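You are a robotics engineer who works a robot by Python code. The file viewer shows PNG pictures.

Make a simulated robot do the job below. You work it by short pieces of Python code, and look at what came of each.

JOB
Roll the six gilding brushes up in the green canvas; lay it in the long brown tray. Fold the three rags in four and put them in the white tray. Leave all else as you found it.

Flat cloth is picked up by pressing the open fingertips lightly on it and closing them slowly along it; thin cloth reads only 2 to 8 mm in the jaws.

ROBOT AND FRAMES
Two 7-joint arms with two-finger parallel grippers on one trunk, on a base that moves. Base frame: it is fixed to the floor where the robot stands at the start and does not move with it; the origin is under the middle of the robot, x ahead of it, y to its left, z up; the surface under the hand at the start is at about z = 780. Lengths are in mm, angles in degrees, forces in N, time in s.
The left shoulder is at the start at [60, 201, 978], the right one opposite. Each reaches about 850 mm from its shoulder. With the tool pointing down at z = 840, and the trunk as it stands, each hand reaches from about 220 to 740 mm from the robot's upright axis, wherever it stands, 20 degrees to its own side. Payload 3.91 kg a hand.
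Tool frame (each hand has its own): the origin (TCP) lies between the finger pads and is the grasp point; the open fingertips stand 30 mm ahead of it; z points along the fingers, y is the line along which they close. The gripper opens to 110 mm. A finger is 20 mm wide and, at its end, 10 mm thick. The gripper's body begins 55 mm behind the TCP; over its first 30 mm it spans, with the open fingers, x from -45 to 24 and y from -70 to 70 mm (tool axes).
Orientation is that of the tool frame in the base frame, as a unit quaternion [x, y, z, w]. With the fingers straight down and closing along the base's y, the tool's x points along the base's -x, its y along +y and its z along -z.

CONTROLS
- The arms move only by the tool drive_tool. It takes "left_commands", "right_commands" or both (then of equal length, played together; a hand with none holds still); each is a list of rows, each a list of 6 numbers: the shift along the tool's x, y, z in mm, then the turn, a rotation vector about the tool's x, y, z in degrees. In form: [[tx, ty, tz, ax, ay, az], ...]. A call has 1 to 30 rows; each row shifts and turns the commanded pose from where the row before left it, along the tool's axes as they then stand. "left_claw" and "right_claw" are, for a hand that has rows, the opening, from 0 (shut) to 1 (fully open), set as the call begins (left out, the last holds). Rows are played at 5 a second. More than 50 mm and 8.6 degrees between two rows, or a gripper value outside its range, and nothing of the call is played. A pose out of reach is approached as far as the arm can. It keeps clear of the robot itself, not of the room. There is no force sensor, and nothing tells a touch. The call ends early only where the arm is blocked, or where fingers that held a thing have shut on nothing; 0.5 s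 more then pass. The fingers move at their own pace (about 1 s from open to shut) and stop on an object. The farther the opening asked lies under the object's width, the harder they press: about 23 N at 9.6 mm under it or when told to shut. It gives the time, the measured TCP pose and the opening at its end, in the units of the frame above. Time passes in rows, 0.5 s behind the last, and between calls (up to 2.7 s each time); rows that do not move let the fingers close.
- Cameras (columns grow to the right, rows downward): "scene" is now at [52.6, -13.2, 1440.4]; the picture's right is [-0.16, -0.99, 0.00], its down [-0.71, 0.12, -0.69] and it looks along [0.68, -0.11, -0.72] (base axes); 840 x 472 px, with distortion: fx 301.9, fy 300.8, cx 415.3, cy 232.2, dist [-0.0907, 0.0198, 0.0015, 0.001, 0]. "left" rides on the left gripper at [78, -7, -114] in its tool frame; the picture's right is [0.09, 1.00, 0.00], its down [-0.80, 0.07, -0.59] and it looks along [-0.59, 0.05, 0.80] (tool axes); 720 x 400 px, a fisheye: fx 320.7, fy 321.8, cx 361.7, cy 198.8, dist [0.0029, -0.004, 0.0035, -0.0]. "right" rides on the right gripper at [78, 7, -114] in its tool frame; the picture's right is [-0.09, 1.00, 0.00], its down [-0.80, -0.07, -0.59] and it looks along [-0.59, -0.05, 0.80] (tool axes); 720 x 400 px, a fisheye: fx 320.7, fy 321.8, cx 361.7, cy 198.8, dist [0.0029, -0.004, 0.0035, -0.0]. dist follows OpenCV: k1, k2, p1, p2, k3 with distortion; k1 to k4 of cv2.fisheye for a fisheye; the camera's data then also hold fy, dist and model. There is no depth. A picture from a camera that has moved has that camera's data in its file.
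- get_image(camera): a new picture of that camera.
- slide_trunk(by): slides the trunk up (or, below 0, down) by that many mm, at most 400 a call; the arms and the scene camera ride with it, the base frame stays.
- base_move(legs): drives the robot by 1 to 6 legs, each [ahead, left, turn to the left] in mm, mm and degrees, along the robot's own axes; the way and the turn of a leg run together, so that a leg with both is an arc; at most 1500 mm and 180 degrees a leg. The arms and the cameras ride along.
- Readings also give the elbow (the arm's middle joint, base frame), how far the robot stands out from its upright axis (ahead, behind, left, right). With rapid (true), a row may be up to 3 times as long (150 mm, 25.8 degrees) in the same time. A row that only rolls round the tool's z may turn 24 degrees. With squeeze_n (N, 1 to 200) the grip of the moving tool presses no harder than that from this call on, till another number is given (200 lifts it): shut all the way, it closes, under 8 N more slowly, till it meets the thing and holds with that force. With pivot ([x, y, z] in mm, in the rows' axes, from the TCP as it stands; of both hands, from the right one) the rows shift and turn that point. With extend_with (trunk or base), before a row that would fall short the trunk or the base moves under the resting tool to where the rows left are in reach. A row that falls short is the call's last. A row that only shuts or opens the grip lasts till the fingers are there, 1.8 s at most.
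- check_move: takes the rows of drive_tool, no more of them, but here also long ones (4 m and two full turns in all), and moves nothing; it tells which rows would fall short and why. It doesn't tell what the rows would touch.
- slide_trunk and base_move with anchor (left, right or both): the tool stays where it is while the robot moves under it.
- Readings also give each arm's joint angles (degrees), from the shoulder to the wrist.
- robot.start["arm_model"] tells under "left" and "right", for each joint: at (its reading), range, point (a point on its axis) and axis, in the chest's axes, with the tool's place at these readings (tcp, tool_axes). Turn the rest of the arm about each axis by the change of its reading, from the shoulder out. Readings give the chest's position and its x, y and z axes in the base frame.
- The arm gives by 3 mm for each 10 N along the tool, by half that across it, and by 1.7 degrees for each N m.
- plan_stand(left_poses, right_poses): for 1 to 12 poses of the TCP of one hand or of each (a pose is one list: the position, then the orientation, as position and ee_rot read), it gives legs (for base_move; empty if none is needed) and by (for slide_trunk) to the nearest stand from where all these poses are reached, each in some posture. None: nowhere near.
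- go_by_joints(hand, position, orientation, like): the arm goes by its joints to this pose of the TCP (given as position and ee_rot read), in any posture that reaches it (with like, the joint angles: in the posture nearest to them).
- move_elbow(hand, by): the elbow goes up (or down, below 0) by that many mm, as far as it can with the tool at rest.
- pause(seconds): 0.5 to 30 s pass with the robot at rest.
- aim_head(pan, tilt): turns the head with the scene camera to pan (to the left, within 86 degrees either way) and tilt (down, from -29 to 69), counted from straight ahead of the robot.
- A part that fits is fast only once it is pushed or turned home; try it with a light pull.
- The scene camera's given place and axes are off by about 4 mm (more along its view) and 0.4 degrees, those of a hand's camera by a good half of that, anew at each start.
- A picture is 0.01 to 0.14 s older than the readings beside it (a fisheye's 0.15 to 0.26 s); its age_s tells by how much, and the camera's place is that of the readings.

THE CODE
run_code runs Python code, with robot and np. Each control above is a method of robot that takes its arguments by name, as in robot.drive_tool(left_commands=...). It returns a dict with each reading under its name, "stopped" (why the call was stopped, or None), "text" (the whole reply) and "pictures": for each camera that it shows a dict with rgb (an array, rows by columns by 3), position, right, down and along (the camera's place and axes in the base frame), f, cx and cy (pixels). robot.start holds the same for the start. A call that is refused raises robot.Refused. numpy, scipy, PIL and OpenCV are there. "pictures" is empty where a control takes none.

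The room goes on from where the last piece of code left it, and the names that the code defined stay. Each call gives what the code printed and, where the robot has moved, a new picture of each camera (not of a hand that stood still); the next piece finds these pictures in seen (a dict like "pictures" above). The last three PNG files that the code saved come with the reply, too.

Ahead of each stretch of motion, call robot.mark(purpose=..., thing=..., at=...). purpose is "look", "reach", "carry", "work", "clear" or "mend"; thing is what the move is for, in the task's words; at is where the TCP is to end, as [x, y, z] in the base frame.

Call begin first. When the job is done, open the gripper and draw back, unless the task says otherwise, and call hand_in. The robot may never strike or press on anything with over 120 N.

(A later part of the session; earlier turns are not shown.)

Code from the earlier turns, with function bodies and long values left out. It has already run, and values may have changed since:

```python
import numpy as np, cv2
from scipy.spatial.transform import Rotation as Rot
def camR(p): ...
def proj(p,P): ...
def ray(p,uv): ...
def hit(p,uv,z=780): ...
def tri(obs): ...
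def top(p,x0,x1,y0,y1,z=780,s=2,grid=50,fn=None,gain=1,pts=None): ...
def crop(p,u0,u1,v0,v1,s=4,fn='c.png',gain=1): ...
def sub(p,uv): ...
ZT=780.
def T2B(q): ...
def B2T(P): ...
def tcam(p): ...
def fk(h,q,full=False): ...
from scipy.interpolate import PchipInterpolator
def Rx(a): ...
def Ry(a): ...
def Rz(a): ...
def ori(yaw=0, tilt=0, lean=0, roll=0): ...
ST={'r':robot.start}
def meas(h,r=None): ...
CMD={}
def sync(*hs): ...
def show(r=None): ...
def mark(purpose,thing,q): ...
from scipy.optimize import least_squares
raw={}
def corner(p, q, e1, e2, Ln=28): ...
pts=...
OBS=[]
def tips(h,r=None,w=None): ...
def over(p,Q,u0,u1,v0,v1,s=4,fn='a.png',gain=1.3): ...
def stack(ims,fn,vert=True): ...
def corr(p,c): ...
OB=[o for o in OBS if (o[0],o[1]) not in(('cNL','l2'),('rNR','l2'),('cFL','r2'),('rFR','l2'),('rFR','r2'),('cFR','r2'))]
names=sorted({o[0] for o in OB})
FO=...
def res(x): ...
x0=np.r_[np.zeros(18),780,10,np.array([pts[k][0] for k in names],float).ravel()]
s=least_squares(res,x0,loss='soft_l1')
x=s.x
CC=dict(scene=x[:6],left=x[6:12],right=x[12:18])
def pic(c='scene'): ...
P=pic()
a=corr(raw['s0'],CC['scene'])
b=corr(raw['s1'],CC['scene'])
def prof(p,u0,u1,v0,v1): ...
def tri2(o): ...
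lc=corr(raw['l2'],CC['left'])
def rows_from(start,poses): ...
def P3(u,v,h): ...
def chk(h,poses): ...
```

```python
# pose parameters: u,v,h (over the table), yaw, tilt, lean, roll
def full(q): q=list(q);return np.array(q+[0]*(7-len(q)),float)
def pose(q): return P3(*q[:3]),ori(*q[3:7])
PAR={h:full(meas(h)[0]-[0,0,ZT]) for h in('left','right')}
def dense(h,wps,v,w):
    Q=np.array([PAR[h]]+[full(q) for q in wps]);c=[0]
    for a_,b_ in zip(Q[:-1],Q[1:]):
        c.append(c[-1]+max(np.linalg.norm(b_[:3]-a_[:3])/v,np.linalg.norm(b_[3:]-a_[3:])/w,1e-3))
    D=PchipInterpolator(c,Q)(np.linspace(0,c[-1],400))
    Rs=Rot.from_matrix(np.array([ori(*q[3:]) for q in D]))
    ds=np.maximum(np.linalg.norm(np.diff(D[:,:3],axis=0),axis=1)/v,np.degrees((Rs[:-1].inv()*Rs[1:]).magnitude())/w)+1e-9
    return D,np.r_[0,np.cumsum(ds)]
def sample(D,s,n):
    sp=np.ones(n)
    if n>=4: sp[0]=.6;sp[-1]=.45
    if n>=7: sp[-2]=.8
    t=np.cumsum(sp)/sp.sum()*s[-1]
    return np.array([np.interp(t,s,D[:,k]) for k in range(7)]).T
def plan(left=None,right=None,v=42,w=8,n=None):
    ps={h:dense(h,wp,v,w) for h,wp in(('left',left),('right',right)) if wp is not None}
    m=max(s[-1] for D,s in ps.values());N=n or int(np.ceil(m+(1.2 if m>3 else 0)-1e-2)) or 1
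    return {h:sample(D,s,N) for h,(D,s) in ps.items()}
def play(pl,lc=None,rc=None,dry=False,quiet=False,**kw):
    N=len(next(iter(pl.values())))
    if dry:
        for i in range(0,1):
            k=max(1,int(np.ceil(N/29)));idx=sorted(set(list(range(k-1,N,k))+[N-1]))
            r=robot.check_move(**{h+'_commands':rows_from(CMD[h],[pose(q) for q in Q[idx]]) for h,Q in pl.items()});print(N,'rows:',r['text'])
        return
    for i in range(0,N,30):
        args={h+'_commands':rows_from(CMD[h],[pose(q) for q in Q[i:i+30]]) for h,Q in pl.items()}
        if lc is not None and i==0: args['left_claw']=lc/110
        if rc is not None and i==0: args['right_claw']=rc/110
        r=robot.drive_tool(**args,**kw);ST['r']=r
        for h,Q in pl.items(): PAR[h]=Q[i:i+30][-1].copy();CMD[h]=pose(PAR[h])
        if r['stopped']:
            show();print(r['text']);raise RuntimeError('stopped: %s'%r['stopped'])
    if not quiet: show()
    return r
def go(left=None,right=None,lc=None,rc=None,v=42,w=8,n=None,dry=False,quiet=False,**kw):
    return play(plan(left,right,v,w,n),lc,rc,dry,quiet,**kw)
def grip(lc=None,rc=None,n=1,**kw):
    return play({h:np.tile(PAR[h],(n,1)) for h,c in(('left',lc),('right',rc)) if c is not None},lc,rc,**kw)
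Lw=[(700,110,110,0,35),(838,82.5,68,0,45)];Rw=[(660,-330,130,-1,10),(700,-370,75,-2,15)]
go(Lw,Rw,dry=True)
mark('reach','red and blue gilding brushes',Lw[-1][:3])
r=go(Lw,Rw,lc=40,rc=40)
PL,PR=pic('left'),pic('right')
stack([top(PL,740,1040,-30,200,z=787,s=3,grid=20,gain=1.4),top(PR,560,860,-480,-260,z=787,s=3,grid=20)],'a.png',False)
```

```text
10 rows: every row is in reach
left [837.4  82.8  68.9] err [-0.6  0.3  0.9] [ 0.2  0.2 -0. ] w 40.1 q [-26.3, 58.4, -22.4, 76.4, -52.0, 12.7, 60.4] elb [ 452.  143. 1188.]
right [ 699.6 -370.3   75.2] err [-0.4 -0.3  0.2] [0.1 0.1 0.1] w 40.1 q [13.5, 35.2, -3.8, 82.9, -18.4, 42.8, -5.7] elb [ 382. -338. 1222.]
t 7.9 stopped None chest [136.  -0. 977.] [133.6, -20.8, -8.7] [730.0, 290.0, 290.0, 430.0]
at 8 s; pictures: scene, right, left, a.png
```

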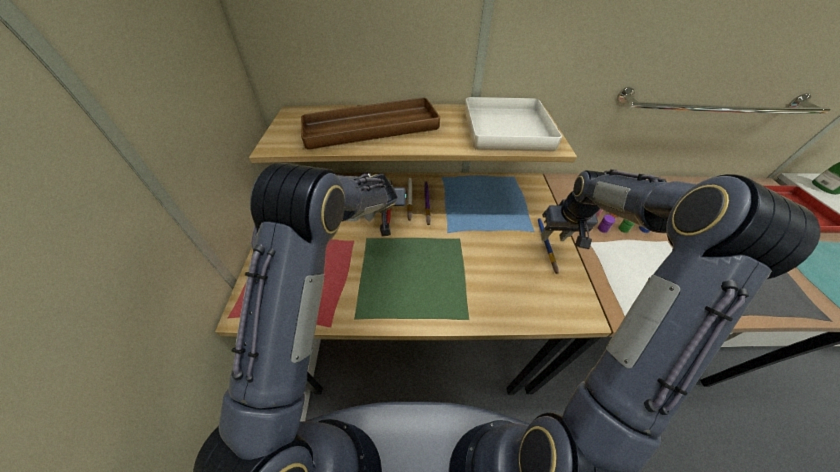

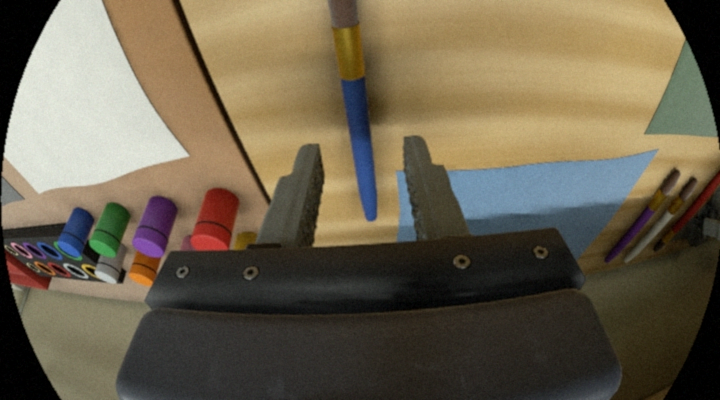

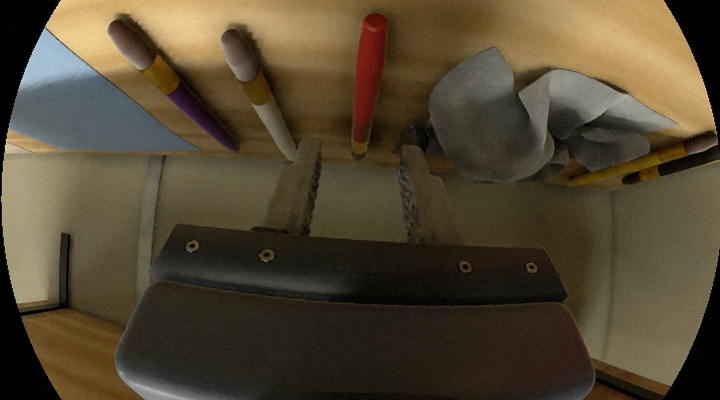

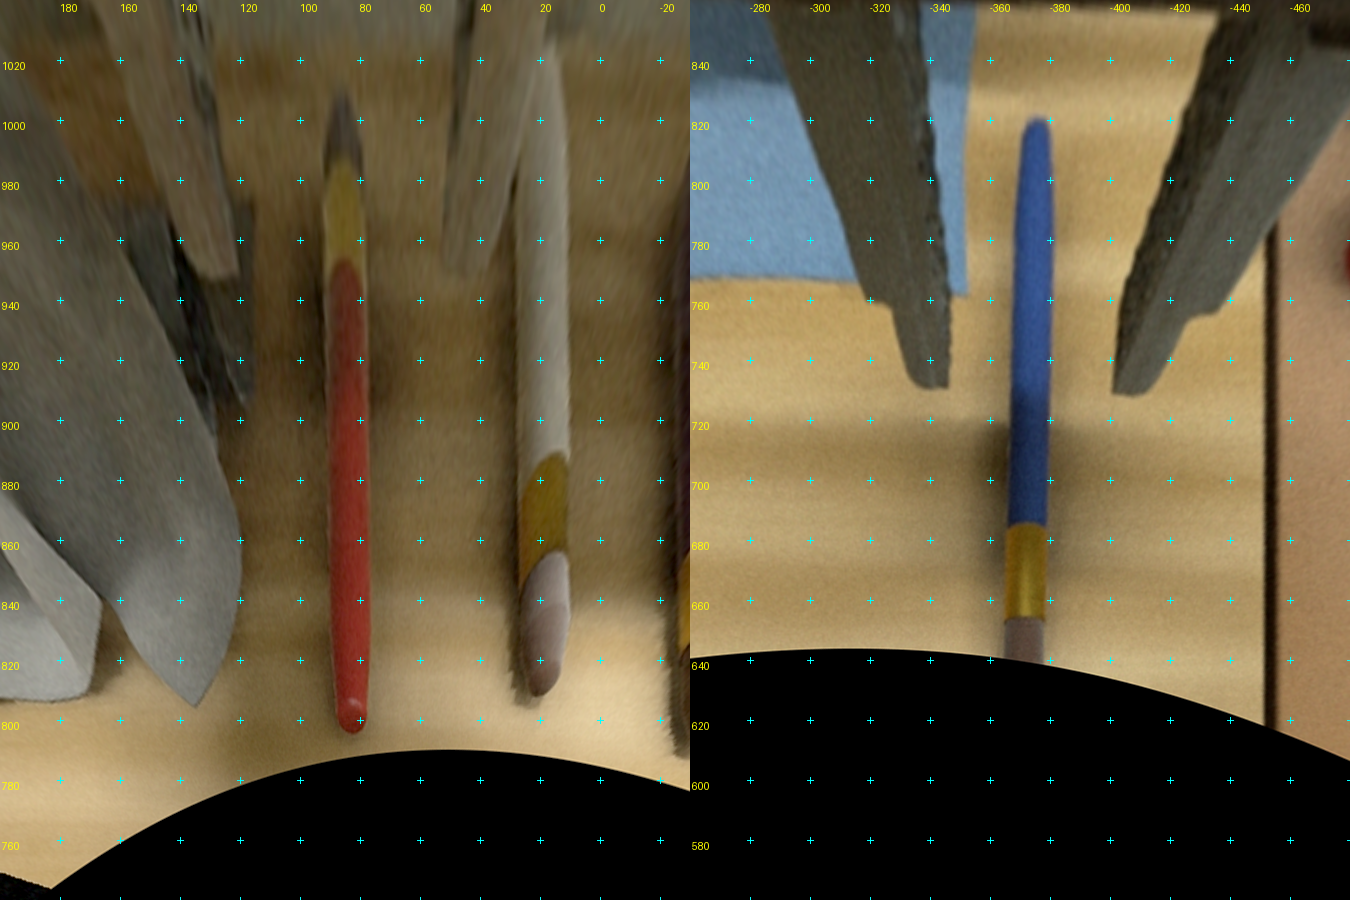

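```python
mark('reach','red and blue gilding brushes',(883,84,28))
r=go([(868,84,44,0,45),(883,84,28,0,45)],[(712,-373,31.5,-1.5,15)],v=25)
PL,PR=pic('left'),pic('right')
r=grip(0,0)
```

```text
left [882.5  84.4  28.5] err [-0.5  0.4  0.5] [ 0.2  0.3 -0.1] w 40.1 q [-18.6, 67.3, -16.1, 62.8, -50.3, 15.7, 54.3] elb [ 489.  152. 1134.]
right [ 711.6 -372.8   32.2] err [-0.4  0.2  0.7] [0.2 0.2 0.1] w 40.1 q [15.2, 41.1, -3.8, 80.7, -18.4, 39.0, -6.6] elb [ 407. -344. 1197.]
t 8.9 stopped None chest [136.  -0. 977.] [133.6, -20.8, -8.7] [780.0, 290.0, 290.0, 430.0]
left [882.5  84.7  28.4] err [-0.5  0.7  0.4] [-0.   0.1 -0. ] w 13.4 q [-18.7, 67.2, -16.4, 63.0, -50.4, 15.2, 54.6] elb [ 489.  152. 1135.]
right [ 711.5 -372.4   32.2] err [-0.5  0.6  0.7] [0.2 0.2 0.1] w 13.4 q [15.1, 41.1, -3.9, 80.8, -18.4, 39.0, -6.5] elb [ 407. -343. 1197.]
t 9.9 stopped None chest [136.  -0. 977.] [133.6, -20.8, -8.7] [780.0, 290.0, 290.0, 430.0]
at 10 s; pictures: scene, right, left
```

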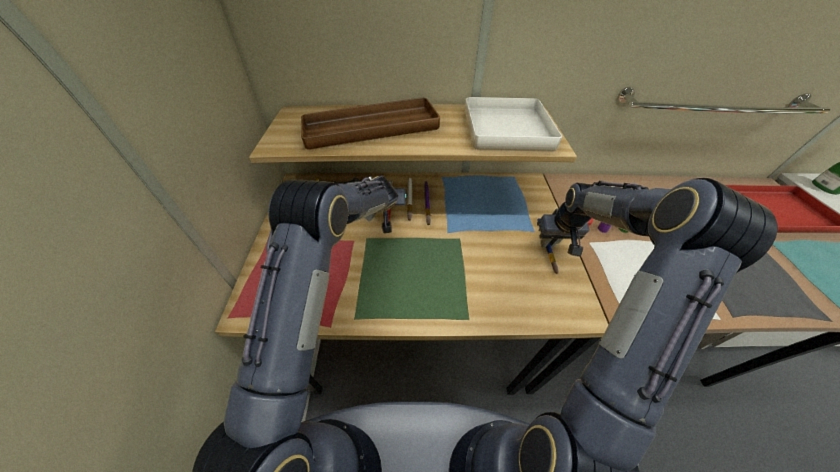

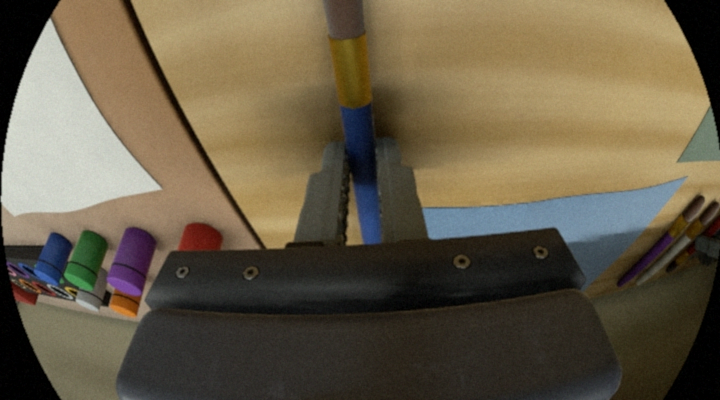

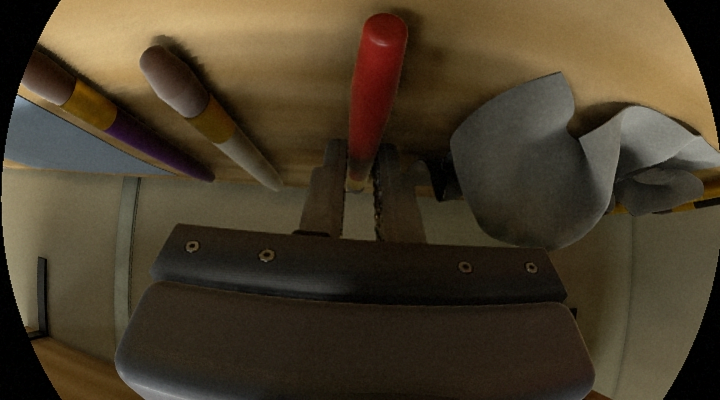

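```python
Lw=[(865,84,48,0,45),(780,100,85,-5,45),(690,215,85,-50,45)]
Rw=[(700,-365,70,2,15),(660,-180,85,50,15),(643,-5,60,88,15),(643,1.5,33.5,90,15)]
go(Lw,Rw,dry=True)
mark('carry','blue gilding brush',Rw[-1][:3])
r=go(Lw,Rw)
r=grip(None,26)
PL,PR,P=pic('left'),pic('right'),pic()
top(PR,480,780,-150,170,z=788,s=3,grid=20,fn='a.png')
```

```text
14 rows: every row is in reach
left [690.  214.5  85.5] err [-0.  -0.5  0.5] [ 0.  -0.1 -0. ] w 13.4 q [-11.0, 37.6, -35.6, 99.5, -110.9, -46.0, 60.4] elb [ 396.  257. 1243.]
right [641.7   0.8  33.3] err [-1.3 -0.7 -0.2] [-0.2  0.3  0. ] w 13.4 q [-5.4, 52.9, 20.7, 86.8, -29.3, 47.9, -50.6] elb [ 462. -247. 1178.]
t 13.9 stopped None chest [136.   1. 978.] [133.6, -20.8, -8.7] [590.0, 290.0, 380.0, 320.0]
left [689.9 214.7  85.4] err [-0.1 -0.3  0.4] [ 0.  -0.   0.1] w 13.4 q [-11.0, 37.6, -35.6, 99.5, -110.9, -46.0, 60.4] elb [ 396.  257. 1243.]
right [641.6   1.2  33.6] err [-1.4 -0.3  0.1] [-0.2  0.3  0. ] w 26.4 q [-5.4, 53.0, 20.8, 86.7, -29.3, 48.0, -50.6] elb [ 462. -247. 1178.]
t 14.6 stopped None chest [136.   1. 978.] [133.6, -20.8, -8.7] [590.0, 290.0, 380.0, 320.0]
at 15 s; pictures: scene, right, left, a.png
```

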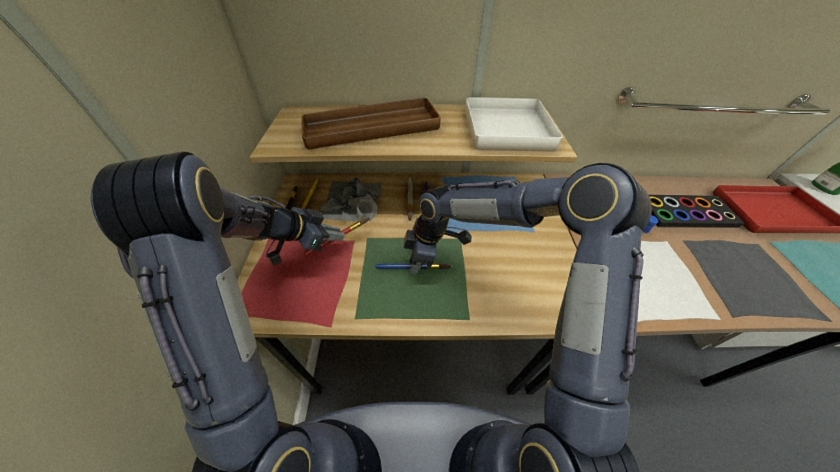

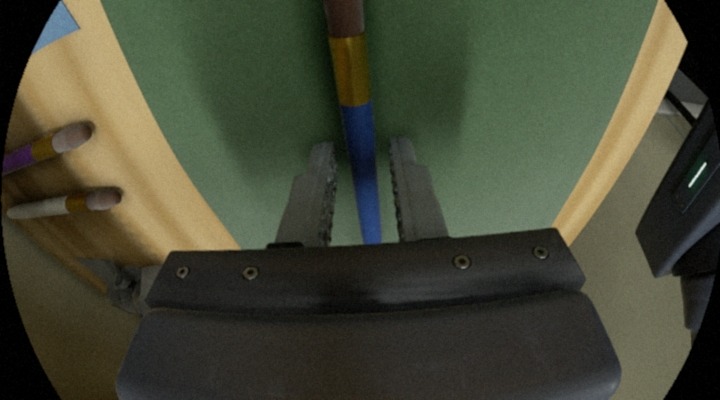

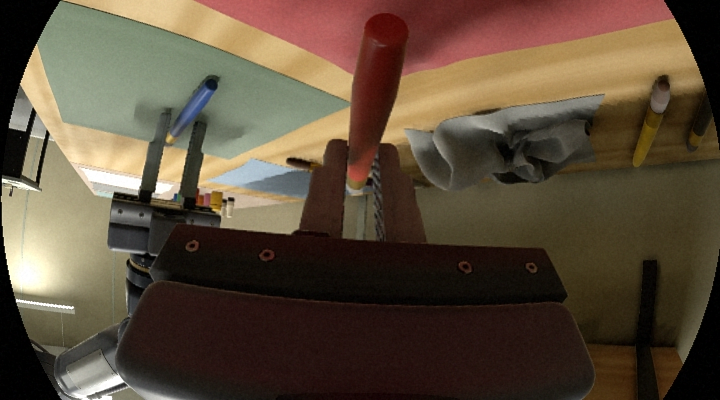

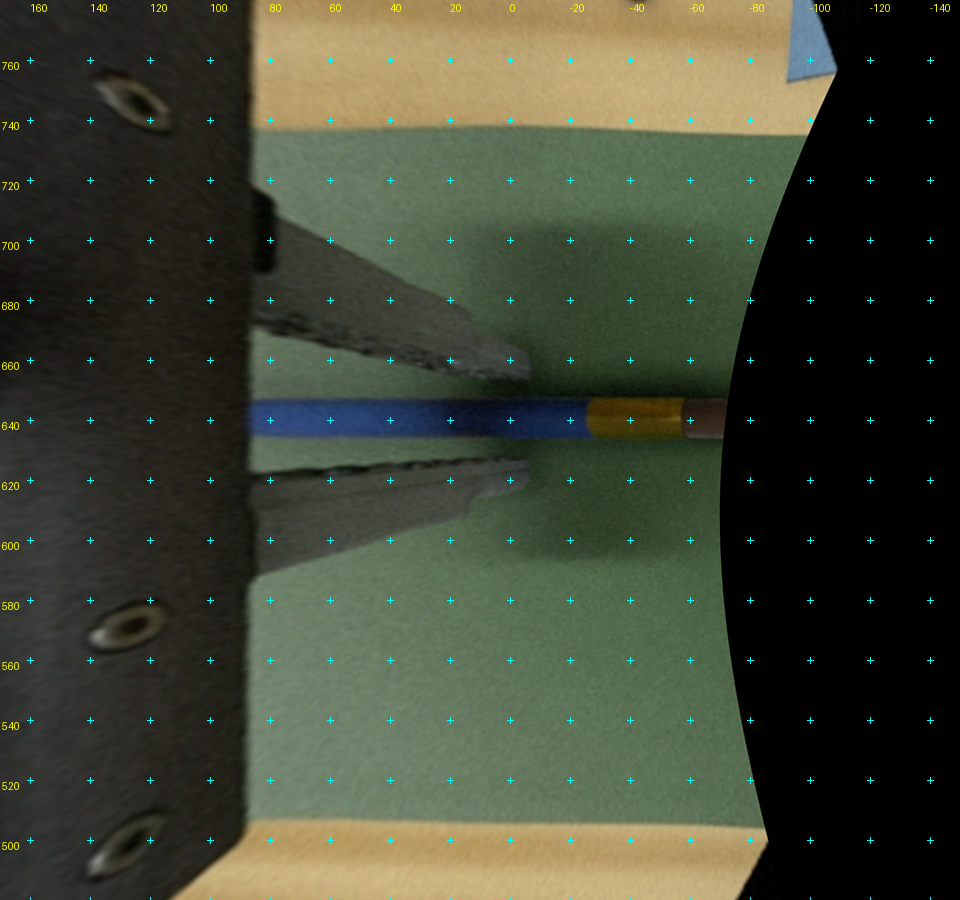

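```python
Lw=[(630,185,75,-85,45),(612,45,50,-90,45),(612,23.5,30,-90,45)]
Rw=[(643,-8,65,88,17),(710,-50,100,35,38),(825,-37,72,0,45),(862,-37,44,0,45)]
go(Lw,Rw,dry=True)
mark('carry','red gilding brush',Lw[-1][:3])
r=go(Lw,Rw)
r=grip(20,38)
PL,PR,P=pic('left'),pic('right'),pic()
stack([top(PL,480,780,-150,170,z=788,s=3,grid=20),top(PR,760,1060,-130,90,z=787,s=3,grid=20,gain=1.4)],'a.png',False)
```

```text
16 rows: every row is in reach
left [611.9  23.   30.7] err [-0.1 -0.5  0.7] [0.1 0.1 0.3] w 13.4 q [-20.8, 49.6, -23.9, 100.3, -118.1, -50.2, 46.5] elb [ 434.  191. 1215.]
right [860.2 -37.2  43.5] err [-1.8 -0.2 -0.5] [-0.  -0.1  0.1] w 26.4 q [-35.1, 71.1, -37.8, 66.1, -0.7, 12.1, 24.6] elb [ 455.  -66. 1143.]
t 18.3 stopped None chest [136.   1. 978.] [133.6, -20.8, -8.7] [760.0, 290.0, 290.0, 300.0]
left [611.7  23.5  31. ] err [-0.3 -0.   1. ] [0.1 0.1 0.2] w 20.4 q [-20.8, 49.5, -24.0, 100.3, -118.2, -50.3, 46.6] elb [ 434.  191. 1215.]
right [860.1 -36.7  43.7] err [-1.9  0.3 -0.3] [0.  0.1 0.2] w 38.4 q [-35.1, 71.1, -37.8, 66.1, -0.7, 12.2, 24.6] elb [ 455.  -66. 1143.]
t 19.0 stopped None chest [136.   1. 978.] [133.6, -20.8, -8.7] [760.0, 290.0, 290.0, 300.0]
at 19 s; pictures: scene, right, left, a.png
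```

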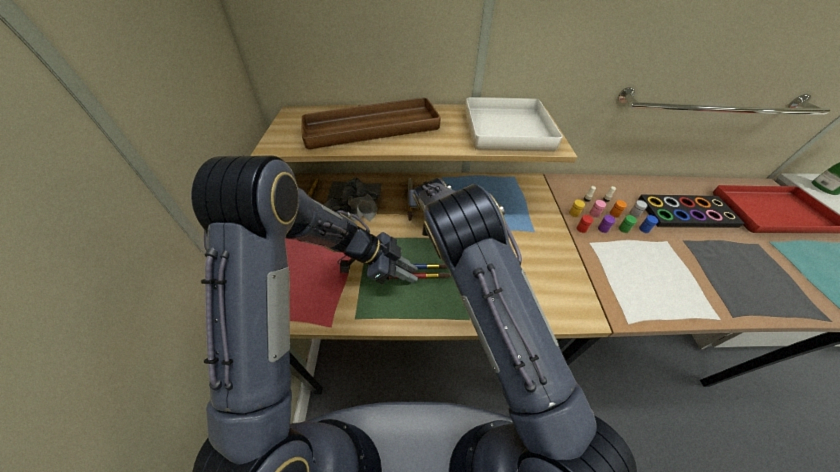

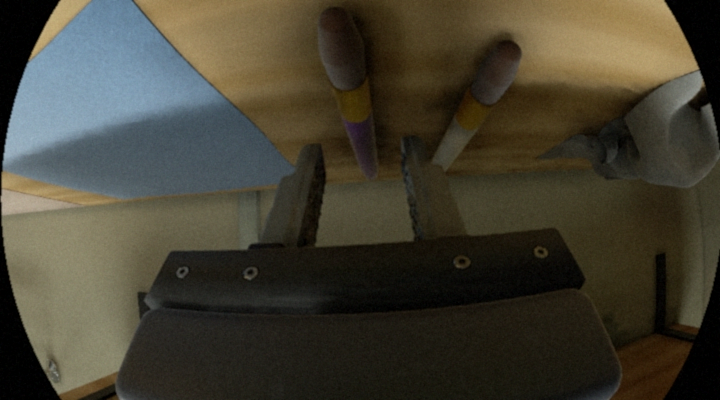

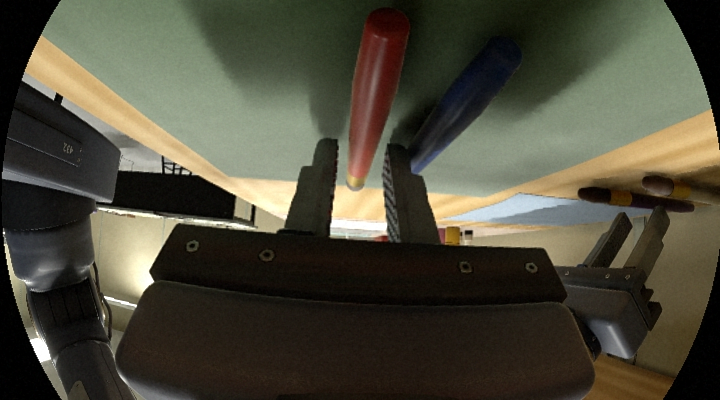

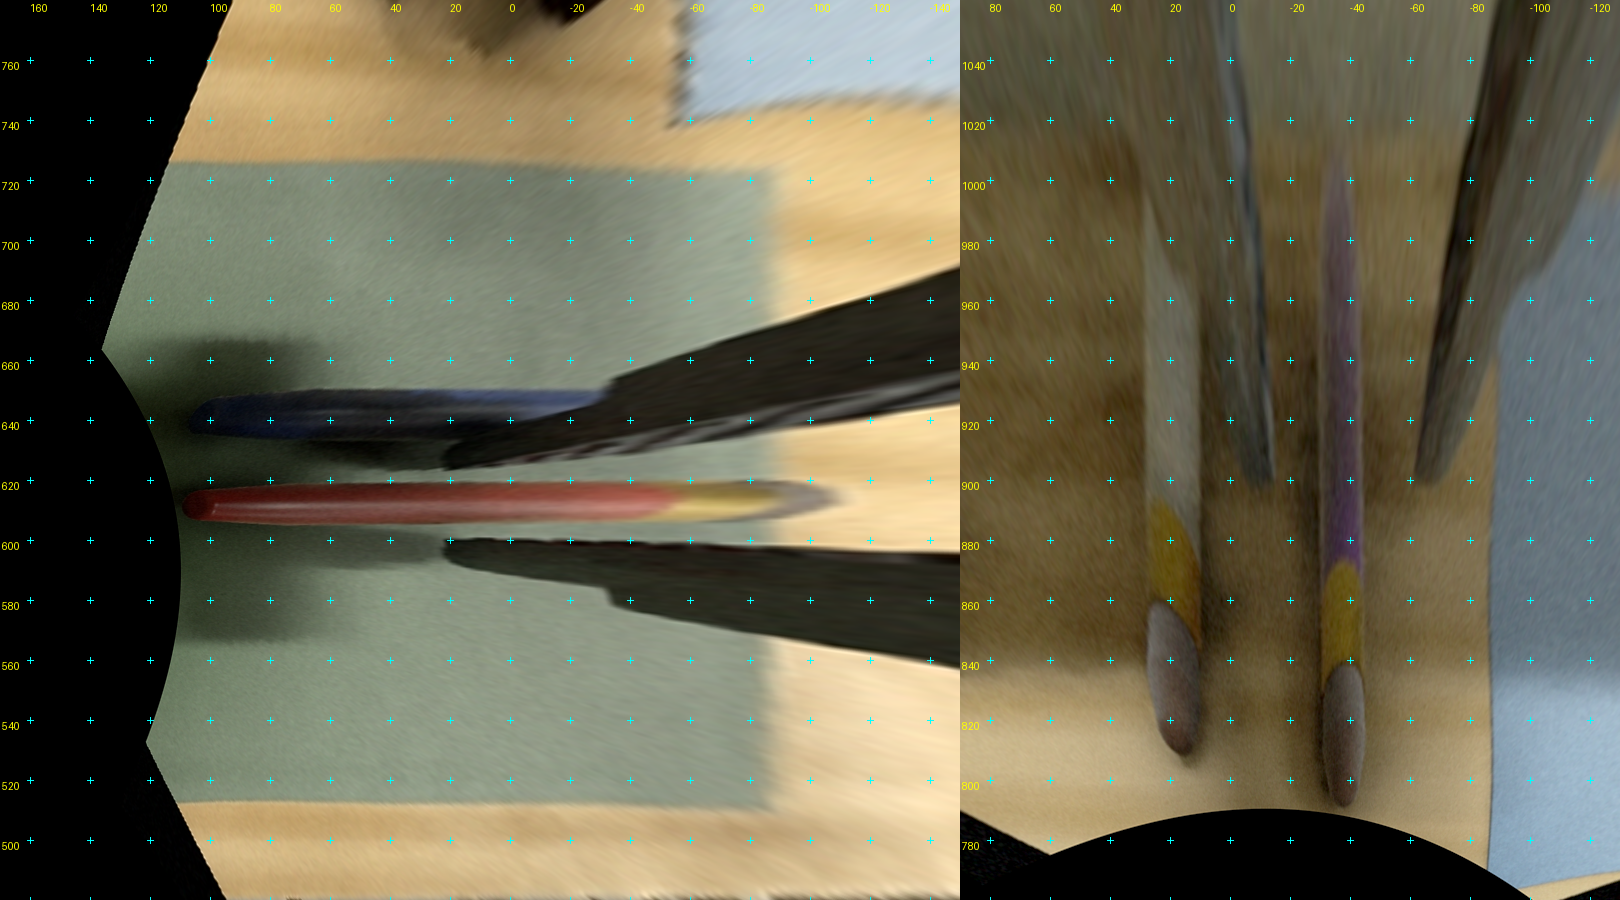

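```python
mark('reach','purple gilding brush',(879,-37,28))
r=go([(612,45,65,-90,45)],[(880,-37,28.5,0,45)],v=25,quiet=True)
r=go([(660,200,85,-55,45)],[(880,-37,28.5,0,45)],lc=38,rc=0)
assert 11<r['right_gripper_width']<16
Lw=[(760,320,85,-15,45),(835,355,72,-4,45),(876,352,44,-4.5,45)]
Rw=[(862,-37,48,0,45),(770,-60,85,8,45),(630,-90,80,70,45),(585,-25,52,90,45),(585,-5,30.5,90,45)]
go(Lw,Rw,dry=True)
mark('carry','purple gilding brush',Rw[-1][:3])
r=go(Lw,Rw)
PL,PR,P=pic('left'),pic('right'),pic()
stack([top(PR,480,780,-150,170,z=787,s=3,grid=20),top(PL,740,1040,260,500,z=786,s=3,grid=20,gain=1.4)],'a.png',False)
```

```text
left [659.6 200.3  85.9] err [-0.4  0.3  0.9] [0.  0.3 0.1] w 38.4 q [-12.4, 35.1, -35.8, 104.2, -112.7, -47.2, 56.7] elb [ 384.  258. 1252.]
right [878.6 -36.2  28.9] err [-1.4  0.8  0.4] [0.1 0.1 0.1] w 13.4 q [-32.1, 74.6, -36.8, 59.9, -0.6, 13.8, 24.3] elb [ 469.  -69. 1121.]
t 21.5 stopped None chest [136.   1. 978.] [133.6, -20.8, -8.7] [770.0, 290.0, 380.0, 300.0]
16 rows: every row is in reach
left [876.1 352.2  45.2] err [0.1 0.2 1.2] [-0.2  0.  -0.1] w 38.4 q [-4.5, 63.2, -46.0, 61.3, -103.8, -30.4, 107.0] elb [ 495.  231. 1129.]
right [583.1  -5.7  30.1] err [-1.9 -0.7 -0.4] [-0.1  0.1 -0. ] w 13.4 q [34.1, 64.2, 57.0, 106.0, -46.0, 34.8, -50.0] elb [ 444. -412. 1057.]
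t 25.9 stopped None chest [136.   1. 978.] [133.6, -20.8, -8.7] [770.0, 290.0, 420.0, 490.0]
at 26 s; pictures: scene, right, left, a.png
```

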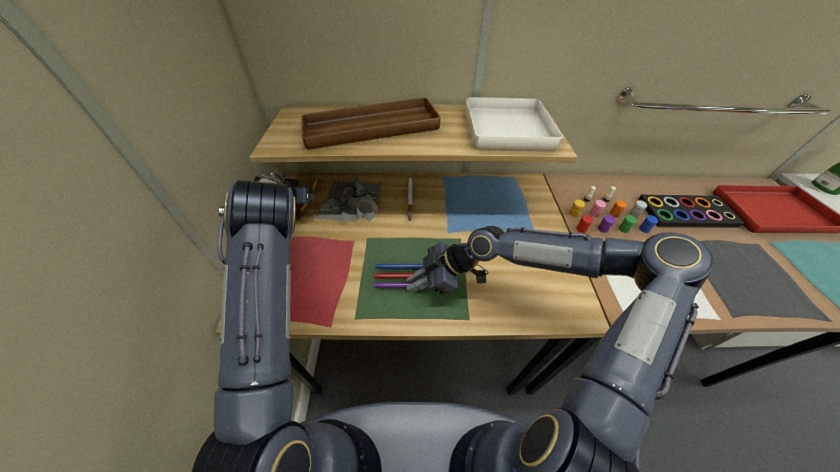

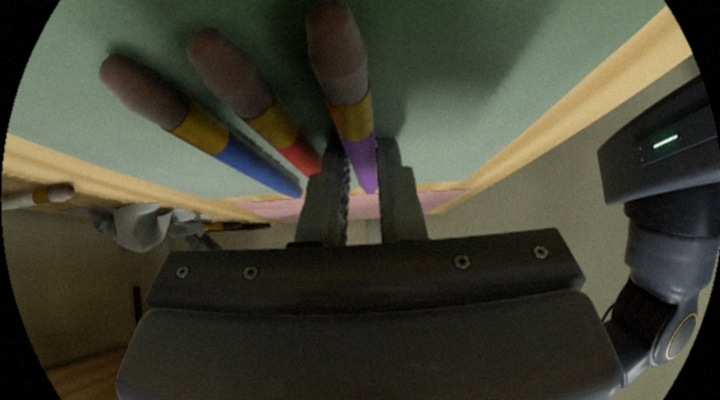

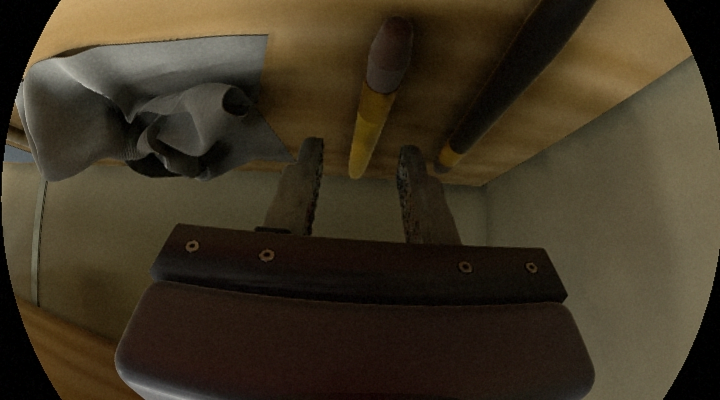

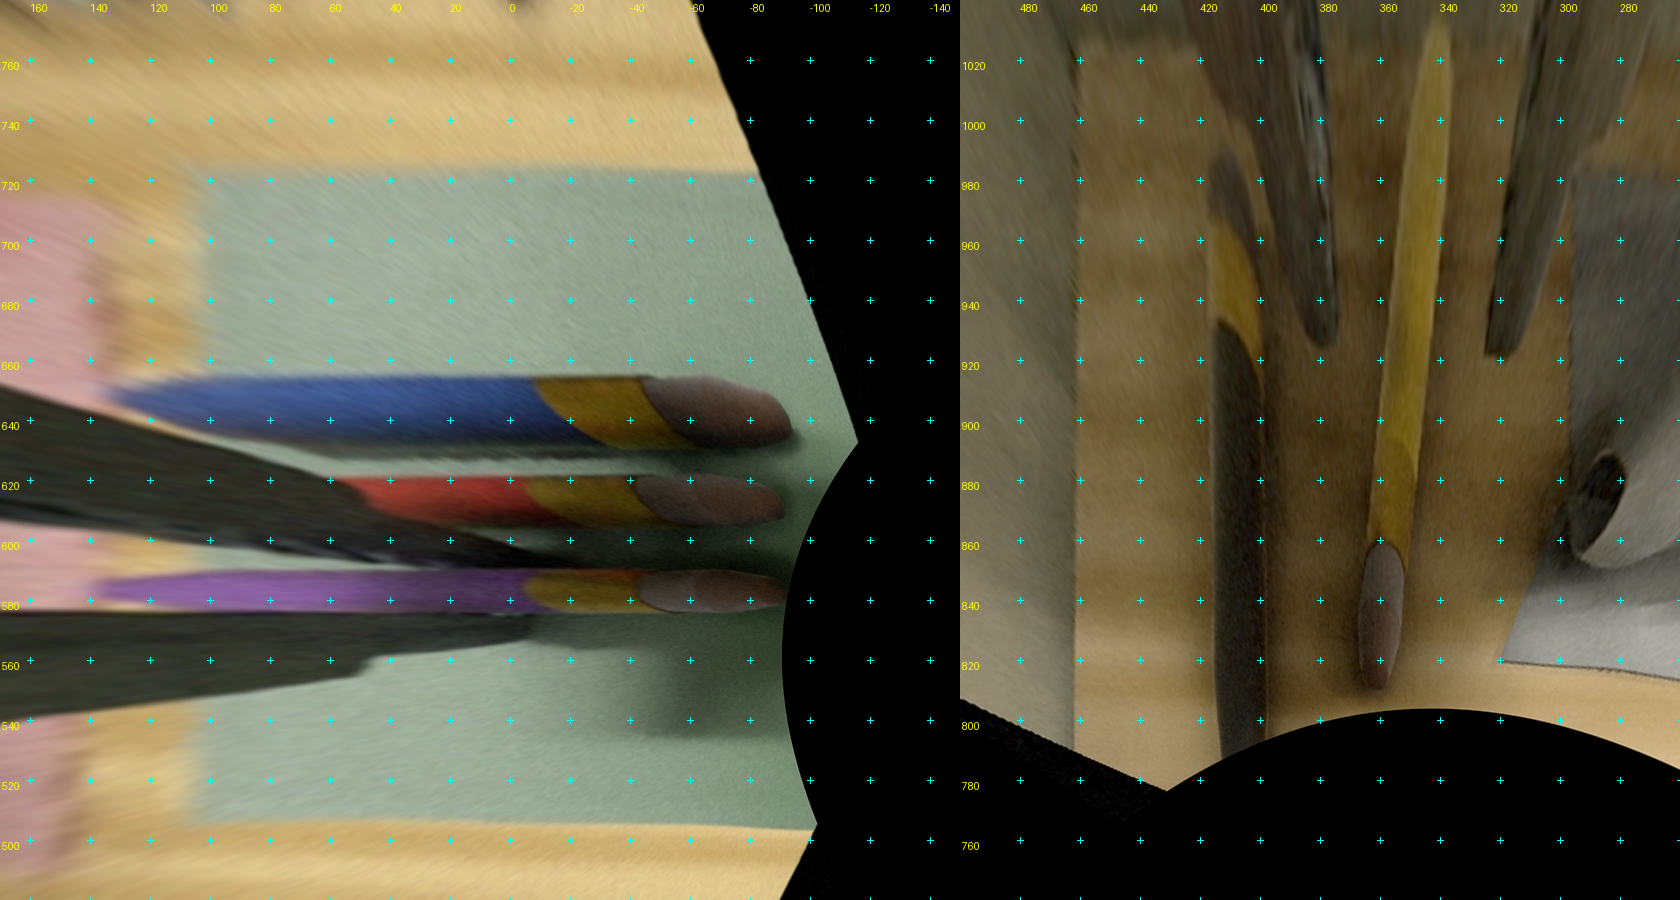

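```python
mark('reach','yellow gilding brush',(893,354,28))
r=go([(893,354,27.5,-4.5,45)],[PAR['right']],rc=20,n=3,quiet=True)
r=go([PAR['left']],[(585,-25,65,90,45),(640,-60,85,60,45)],lc=0)
assert 11<r['left_gripper_width']<16
Lw=[(874,354,48,-4.5,45),(770,340,85,-15,45),(640,220,80,-85,45),(627,50,58,-90,45),(627,25,42,-90,45)]
Rw=[(740,-20,90,15,45),(835,18,72,0,45),(877,18,44,0,45)]
go(Lw,Rw,dry=True)
mark('carry','yellow gilding brush',Lw[-1][:3])
r=go(Lw,Rw,rc=38)
PL,PR,P=pic('left'),pic('right'),pic()
stack([top(PL,480,780,-150,170,z=787,s=3,grid=20),top(PR,760,1060,-100,120,z=786,s=3,grid=20,gain=1.4)],'a.png',False)
```

```text
left [892.8 354.2  28.6] err [-0.2  0.2  1.1] [-0.2  0.   0. ] w 13.4 q [-2.4, 67.5, -46.6, 55.1, -104.4, -31.2, 110.5] elb [ 506.  233. 1104.]
right [638.6 -59.4  85.5] err [-1.4  0.6  0.5] [-0.1  0.1 -0.2] w 20.4 q [32.0, 44.9, 48.6, 110.2, -45.5, 17.8, -22.4] elb [ 395. -402. 1160.]
t 29.4 stopped None chest [136.   1. 978.] [133.6, -20.8, -8.7] [790.0, 290.0, 420.0, 480.0]
19 rows: every row is in reach
left [626.7  25.3  43.4] err [-0.3  0.3  1.4] [-0.1  0.1 -0.1] w 13.4 q [-21.8, 49.9, -25.9, 96.7, -119.6, -53.6, 49.6] elb [ 434.  186. 1216.]
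right [875.2  18.5  43.2] err [-1.8  0.5 -0.8] [-0.2  0.1  0.4] w 38.4 q [-37.1, 77.8, -39.2, 54.5, -2.0, 19.8, 31.2] elb [ 457.  -39. 1114.]
t 34.3 stopped None chest [136.   1. 978.] [133.6, -20.8, -8.7] [770.0, 290.0, 290.0, 300.0]
at 34 s; pictures: scene, right, left, a.png
```

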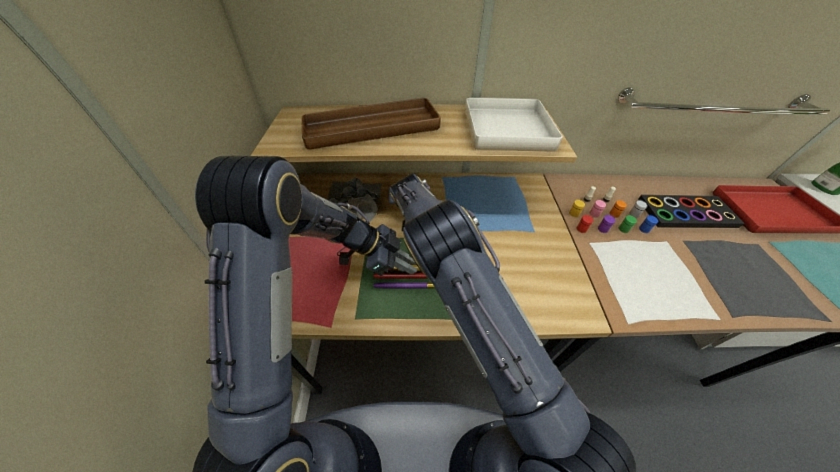

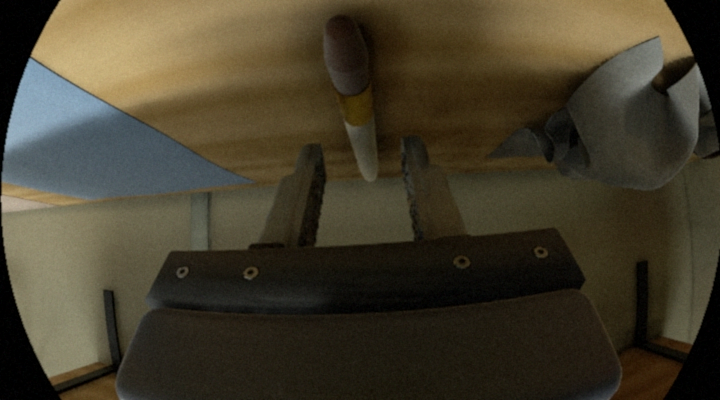

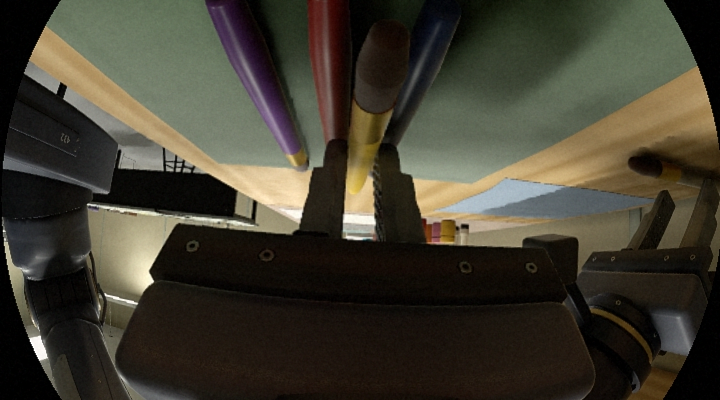

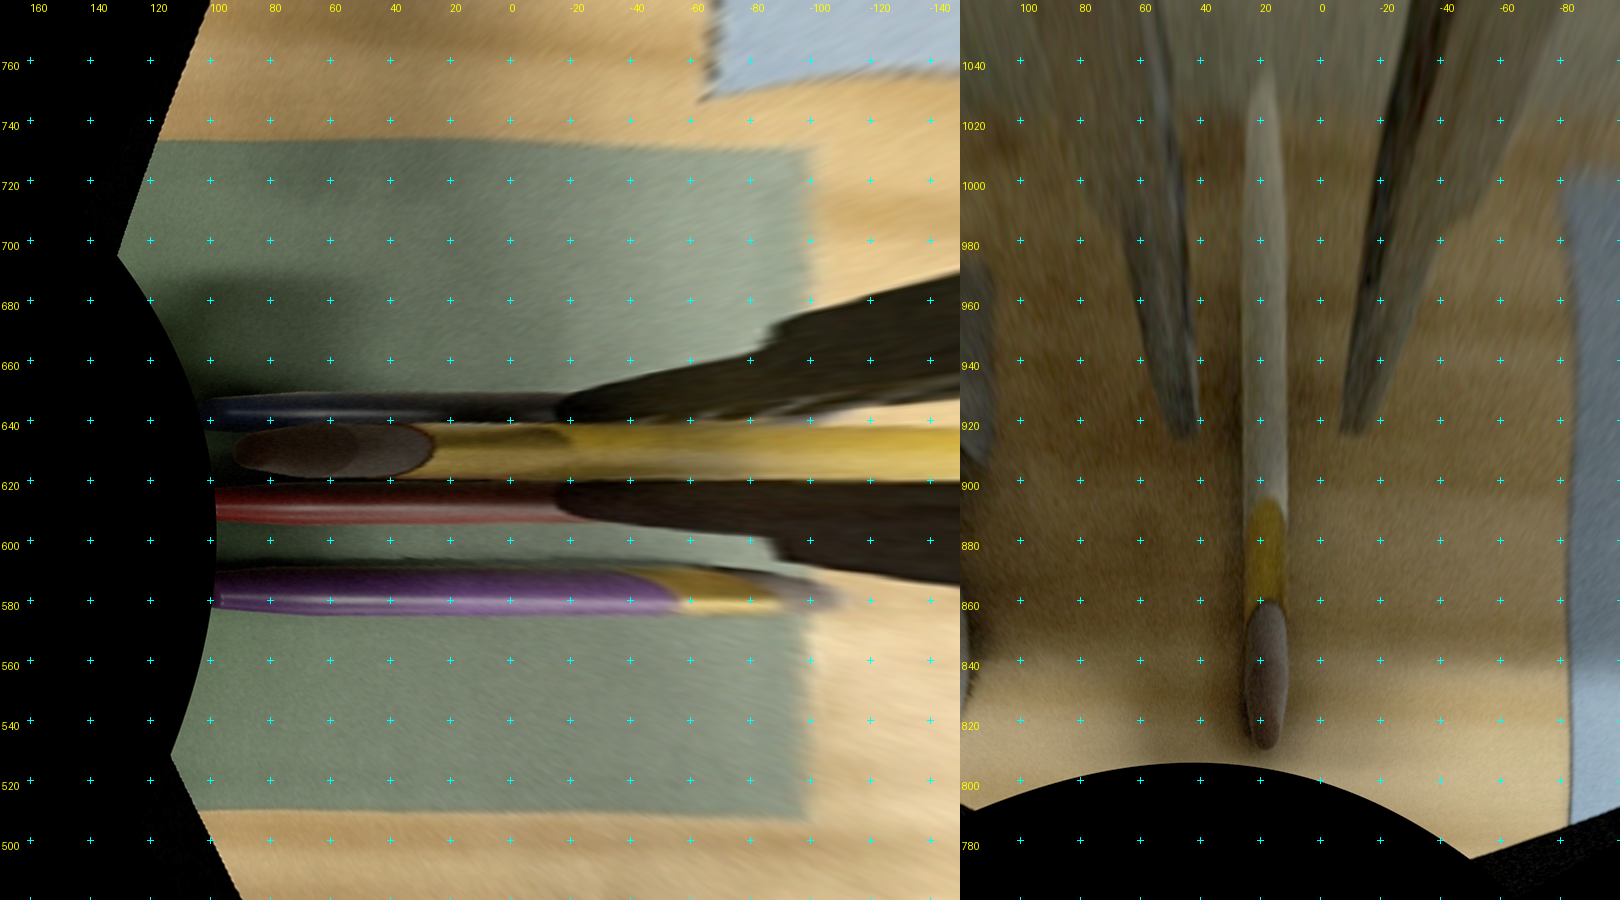

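```python
mark('reach','white gilding brush',(895,18,28))
r=go([PAR['left']],[(896,18,28.7,0,45)],lc=22,n=3,quiet=True)
r=go([(627,50,70,-90,45),(660,200,85,-55,45)],[PAR['right']],rc=0)
assert 11<r['right_gripper_width']<16
Lw=[(740,340,85,-10,45,4),(805,392,72,4,45,7),(840,398,46,4,45,7)]
Rw=[(877,18,48,0,45),(770,-15,85,8,45),(640,-70,80,70,45),(600,-27,58,90,45),(600,-6,43.5,90,45)]
go(Lw,Rw,dry=True)
mark('carry','white gilding brush',Rw[-1][:3])
r=go(Lw,Rw,lc=28)
PL,PR,P=pic('left'),pic('right'),pic()
stack([top(PR,480,780,-150,170,z=787,s=3,grid=20),top(PL,740,1040,260,500,z=786,s=3,grid=20,gain=1.4)],'a.png',False)
```

```text
left [659.5 199.5  86. ] err [-0.5 -0.5  1. ] [-0.3  0.1  0. ] w 22.4 q [-13.0, 35.4, -36.7, 104.3, -111.8, -47.8, 56.1] elb [ 385.  255. 1252.]
right [894.3  18.2  29. ] err [-1.7  0.2  0.3] [-0.   0.1 -0. ] w 13.4 q [-33.7, 81.6, -38.6, 46.9, -1.7, 22.4, 31.1] elb [ 471.  -45. 1088.]
t 38.8 stopped None chest [136.   2. 978.] [133.6, -20.8, -8.7] [790.0, 290.0, 380.0, 300.0]
16 rows: every row is in reach
left [840.2 398.4  48. ] err [0.2 0.4 2. ] [-0.2 -0.   0. ] w 28.4 q [-6.6, 59.0, -47.4, 71.3, -100.1, -19.8, 101.0] elb [ 482.  230. 1153.]
right [598.1  -6.5  43.4] err [-1.9 -0.5 -0.1] [ 0.  -0.1 -0.1] w 13.4 q [34.0, 64.6, 59.4, 102.9, -45.2, 38.4, -50.6] elb [ 446. -412. 1055.]
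t 43.0 stopped None chest [136.   1. 978.] [133.6, -20.8, -8.7] [740.0, 290.0, 450.0, 490.0]
at 43 s; pictures: scene, right, left, a.png
```

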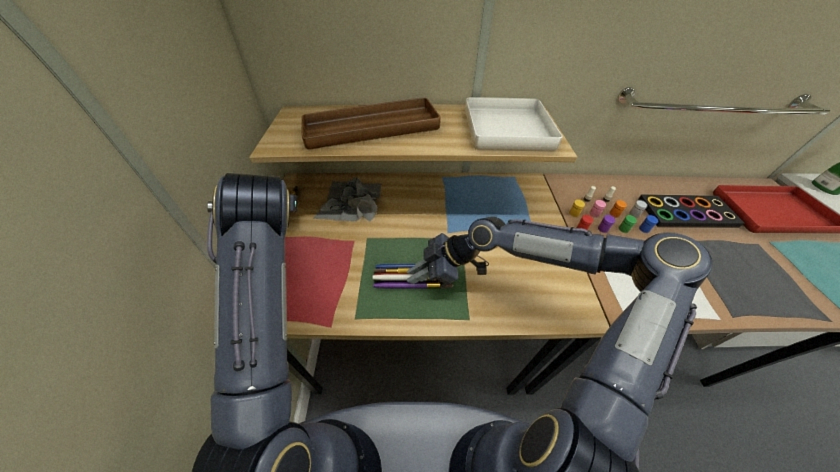

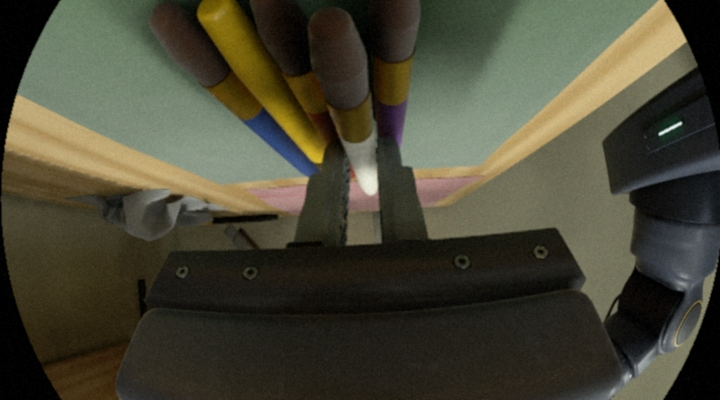

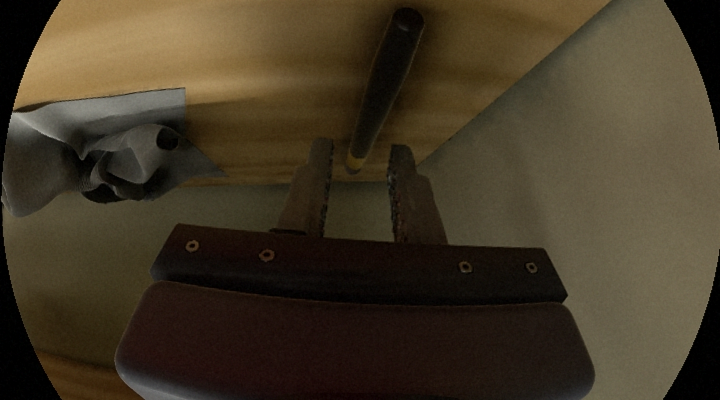

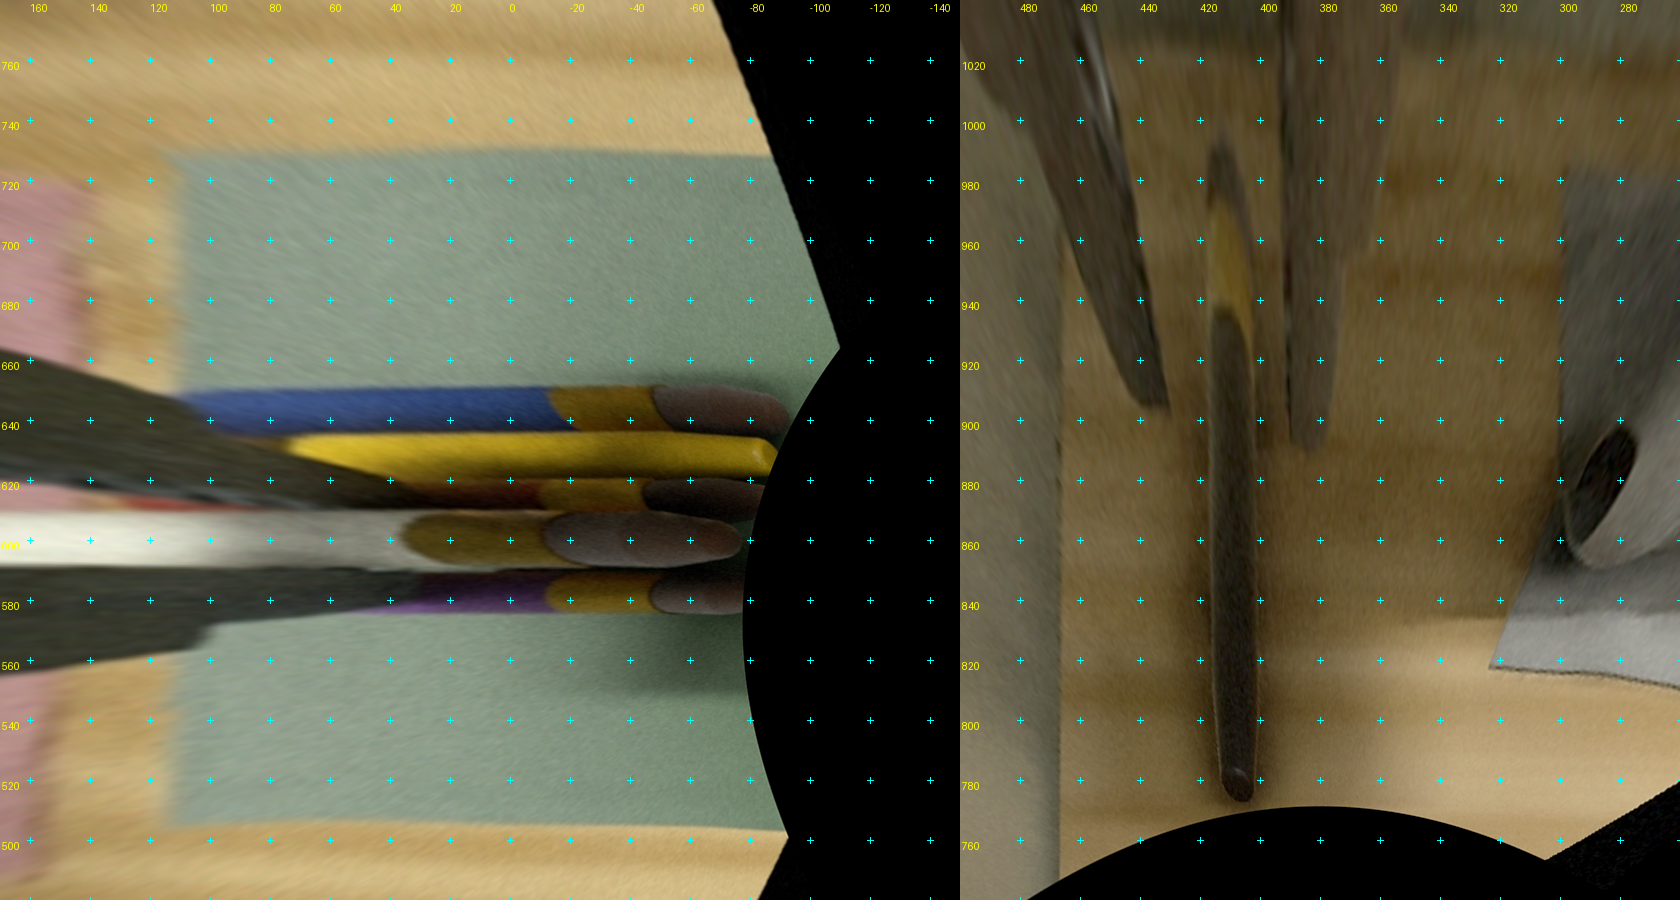

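```python
mark('reach','black gilding brush',(857,404,28))
r=go([(857,404,28,4,45,7)],[PAR['right']],rc=22,n=3,quiet=True)
r=go([PAR['left']],[(600,-27,70,90,45),(570,-90,90,90,30)],lc=0)
assert 11<r['left_gripper_width']<16
Lw=[(840,396,48,4,45,7),(755,340,85,-15,45,3),(630,220,80,-85,45),(605,50,60,-90,45),(605,25,42,-90,45)]
Rw=[(545,-190,95,90,8)]
go(Lw,Rw,dry=True)
mark('carry','black gilding brush',Lw[-1][:3])
r=go(Lw,Rw,rc=36)
PL,PR,P=pic('left'),pic('right'),pic()
stack([top(PL,480,780,-150,170,z=798,s=3,grid=20),top(PR,480,780,-150,170,z=787,s=3,grid=20)],'a.png',False)
```

```text
left [856.2 404.   29.3] err [-0.8  0.   1.3] [-0.2  0.1 -0.1] w 13.4 q [-4.3, 63.3, -47.9, 65.7, -100.8, -20.9, 104.0] elb [ 495.  232. 1128.]
right [568.4 -89.7  89.9] err [-1.6  0.3 -0.1] [ 0.2 -0.1 -0.1] w 22.4 q [40.2, 47.9, 64.1, 108.7, -43.0, 51.4, -47.9] elb [ 384. -431. 1135.]
t 45.7 stopped None chest [136.   1. 977.] [133.6, -20.8, -8.7] [750.0, 290.0, 450.0, 510.0]
19 rows: every row is in reach
left [605.3  25.7  43.7] err [0.3 0.7 1.7] [0.2 0.  0. ] w 13.4 q [-21.9, 47.3, -24.9, 101.7, -119.2, -51.0, 47.5] elb [ 424.  193. 1225.]
right [ 544.1 -190.4   95.2] err [-0.9 -0.4  0.2] [-0.   0.3 -0.1] w 36.4 q [42.8, 34.7, 60.4, 111.8, -47.9, 63.2, -48.6] elb [ 334. -419. 1194.]
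t 50.7 stopped None chest [135.   0. 978.] [133.6, -20.8, -8.7] [530.0, 290.0, 290.0, 500.0]
at 51 s; pictures: scene, right, left, a.png
```

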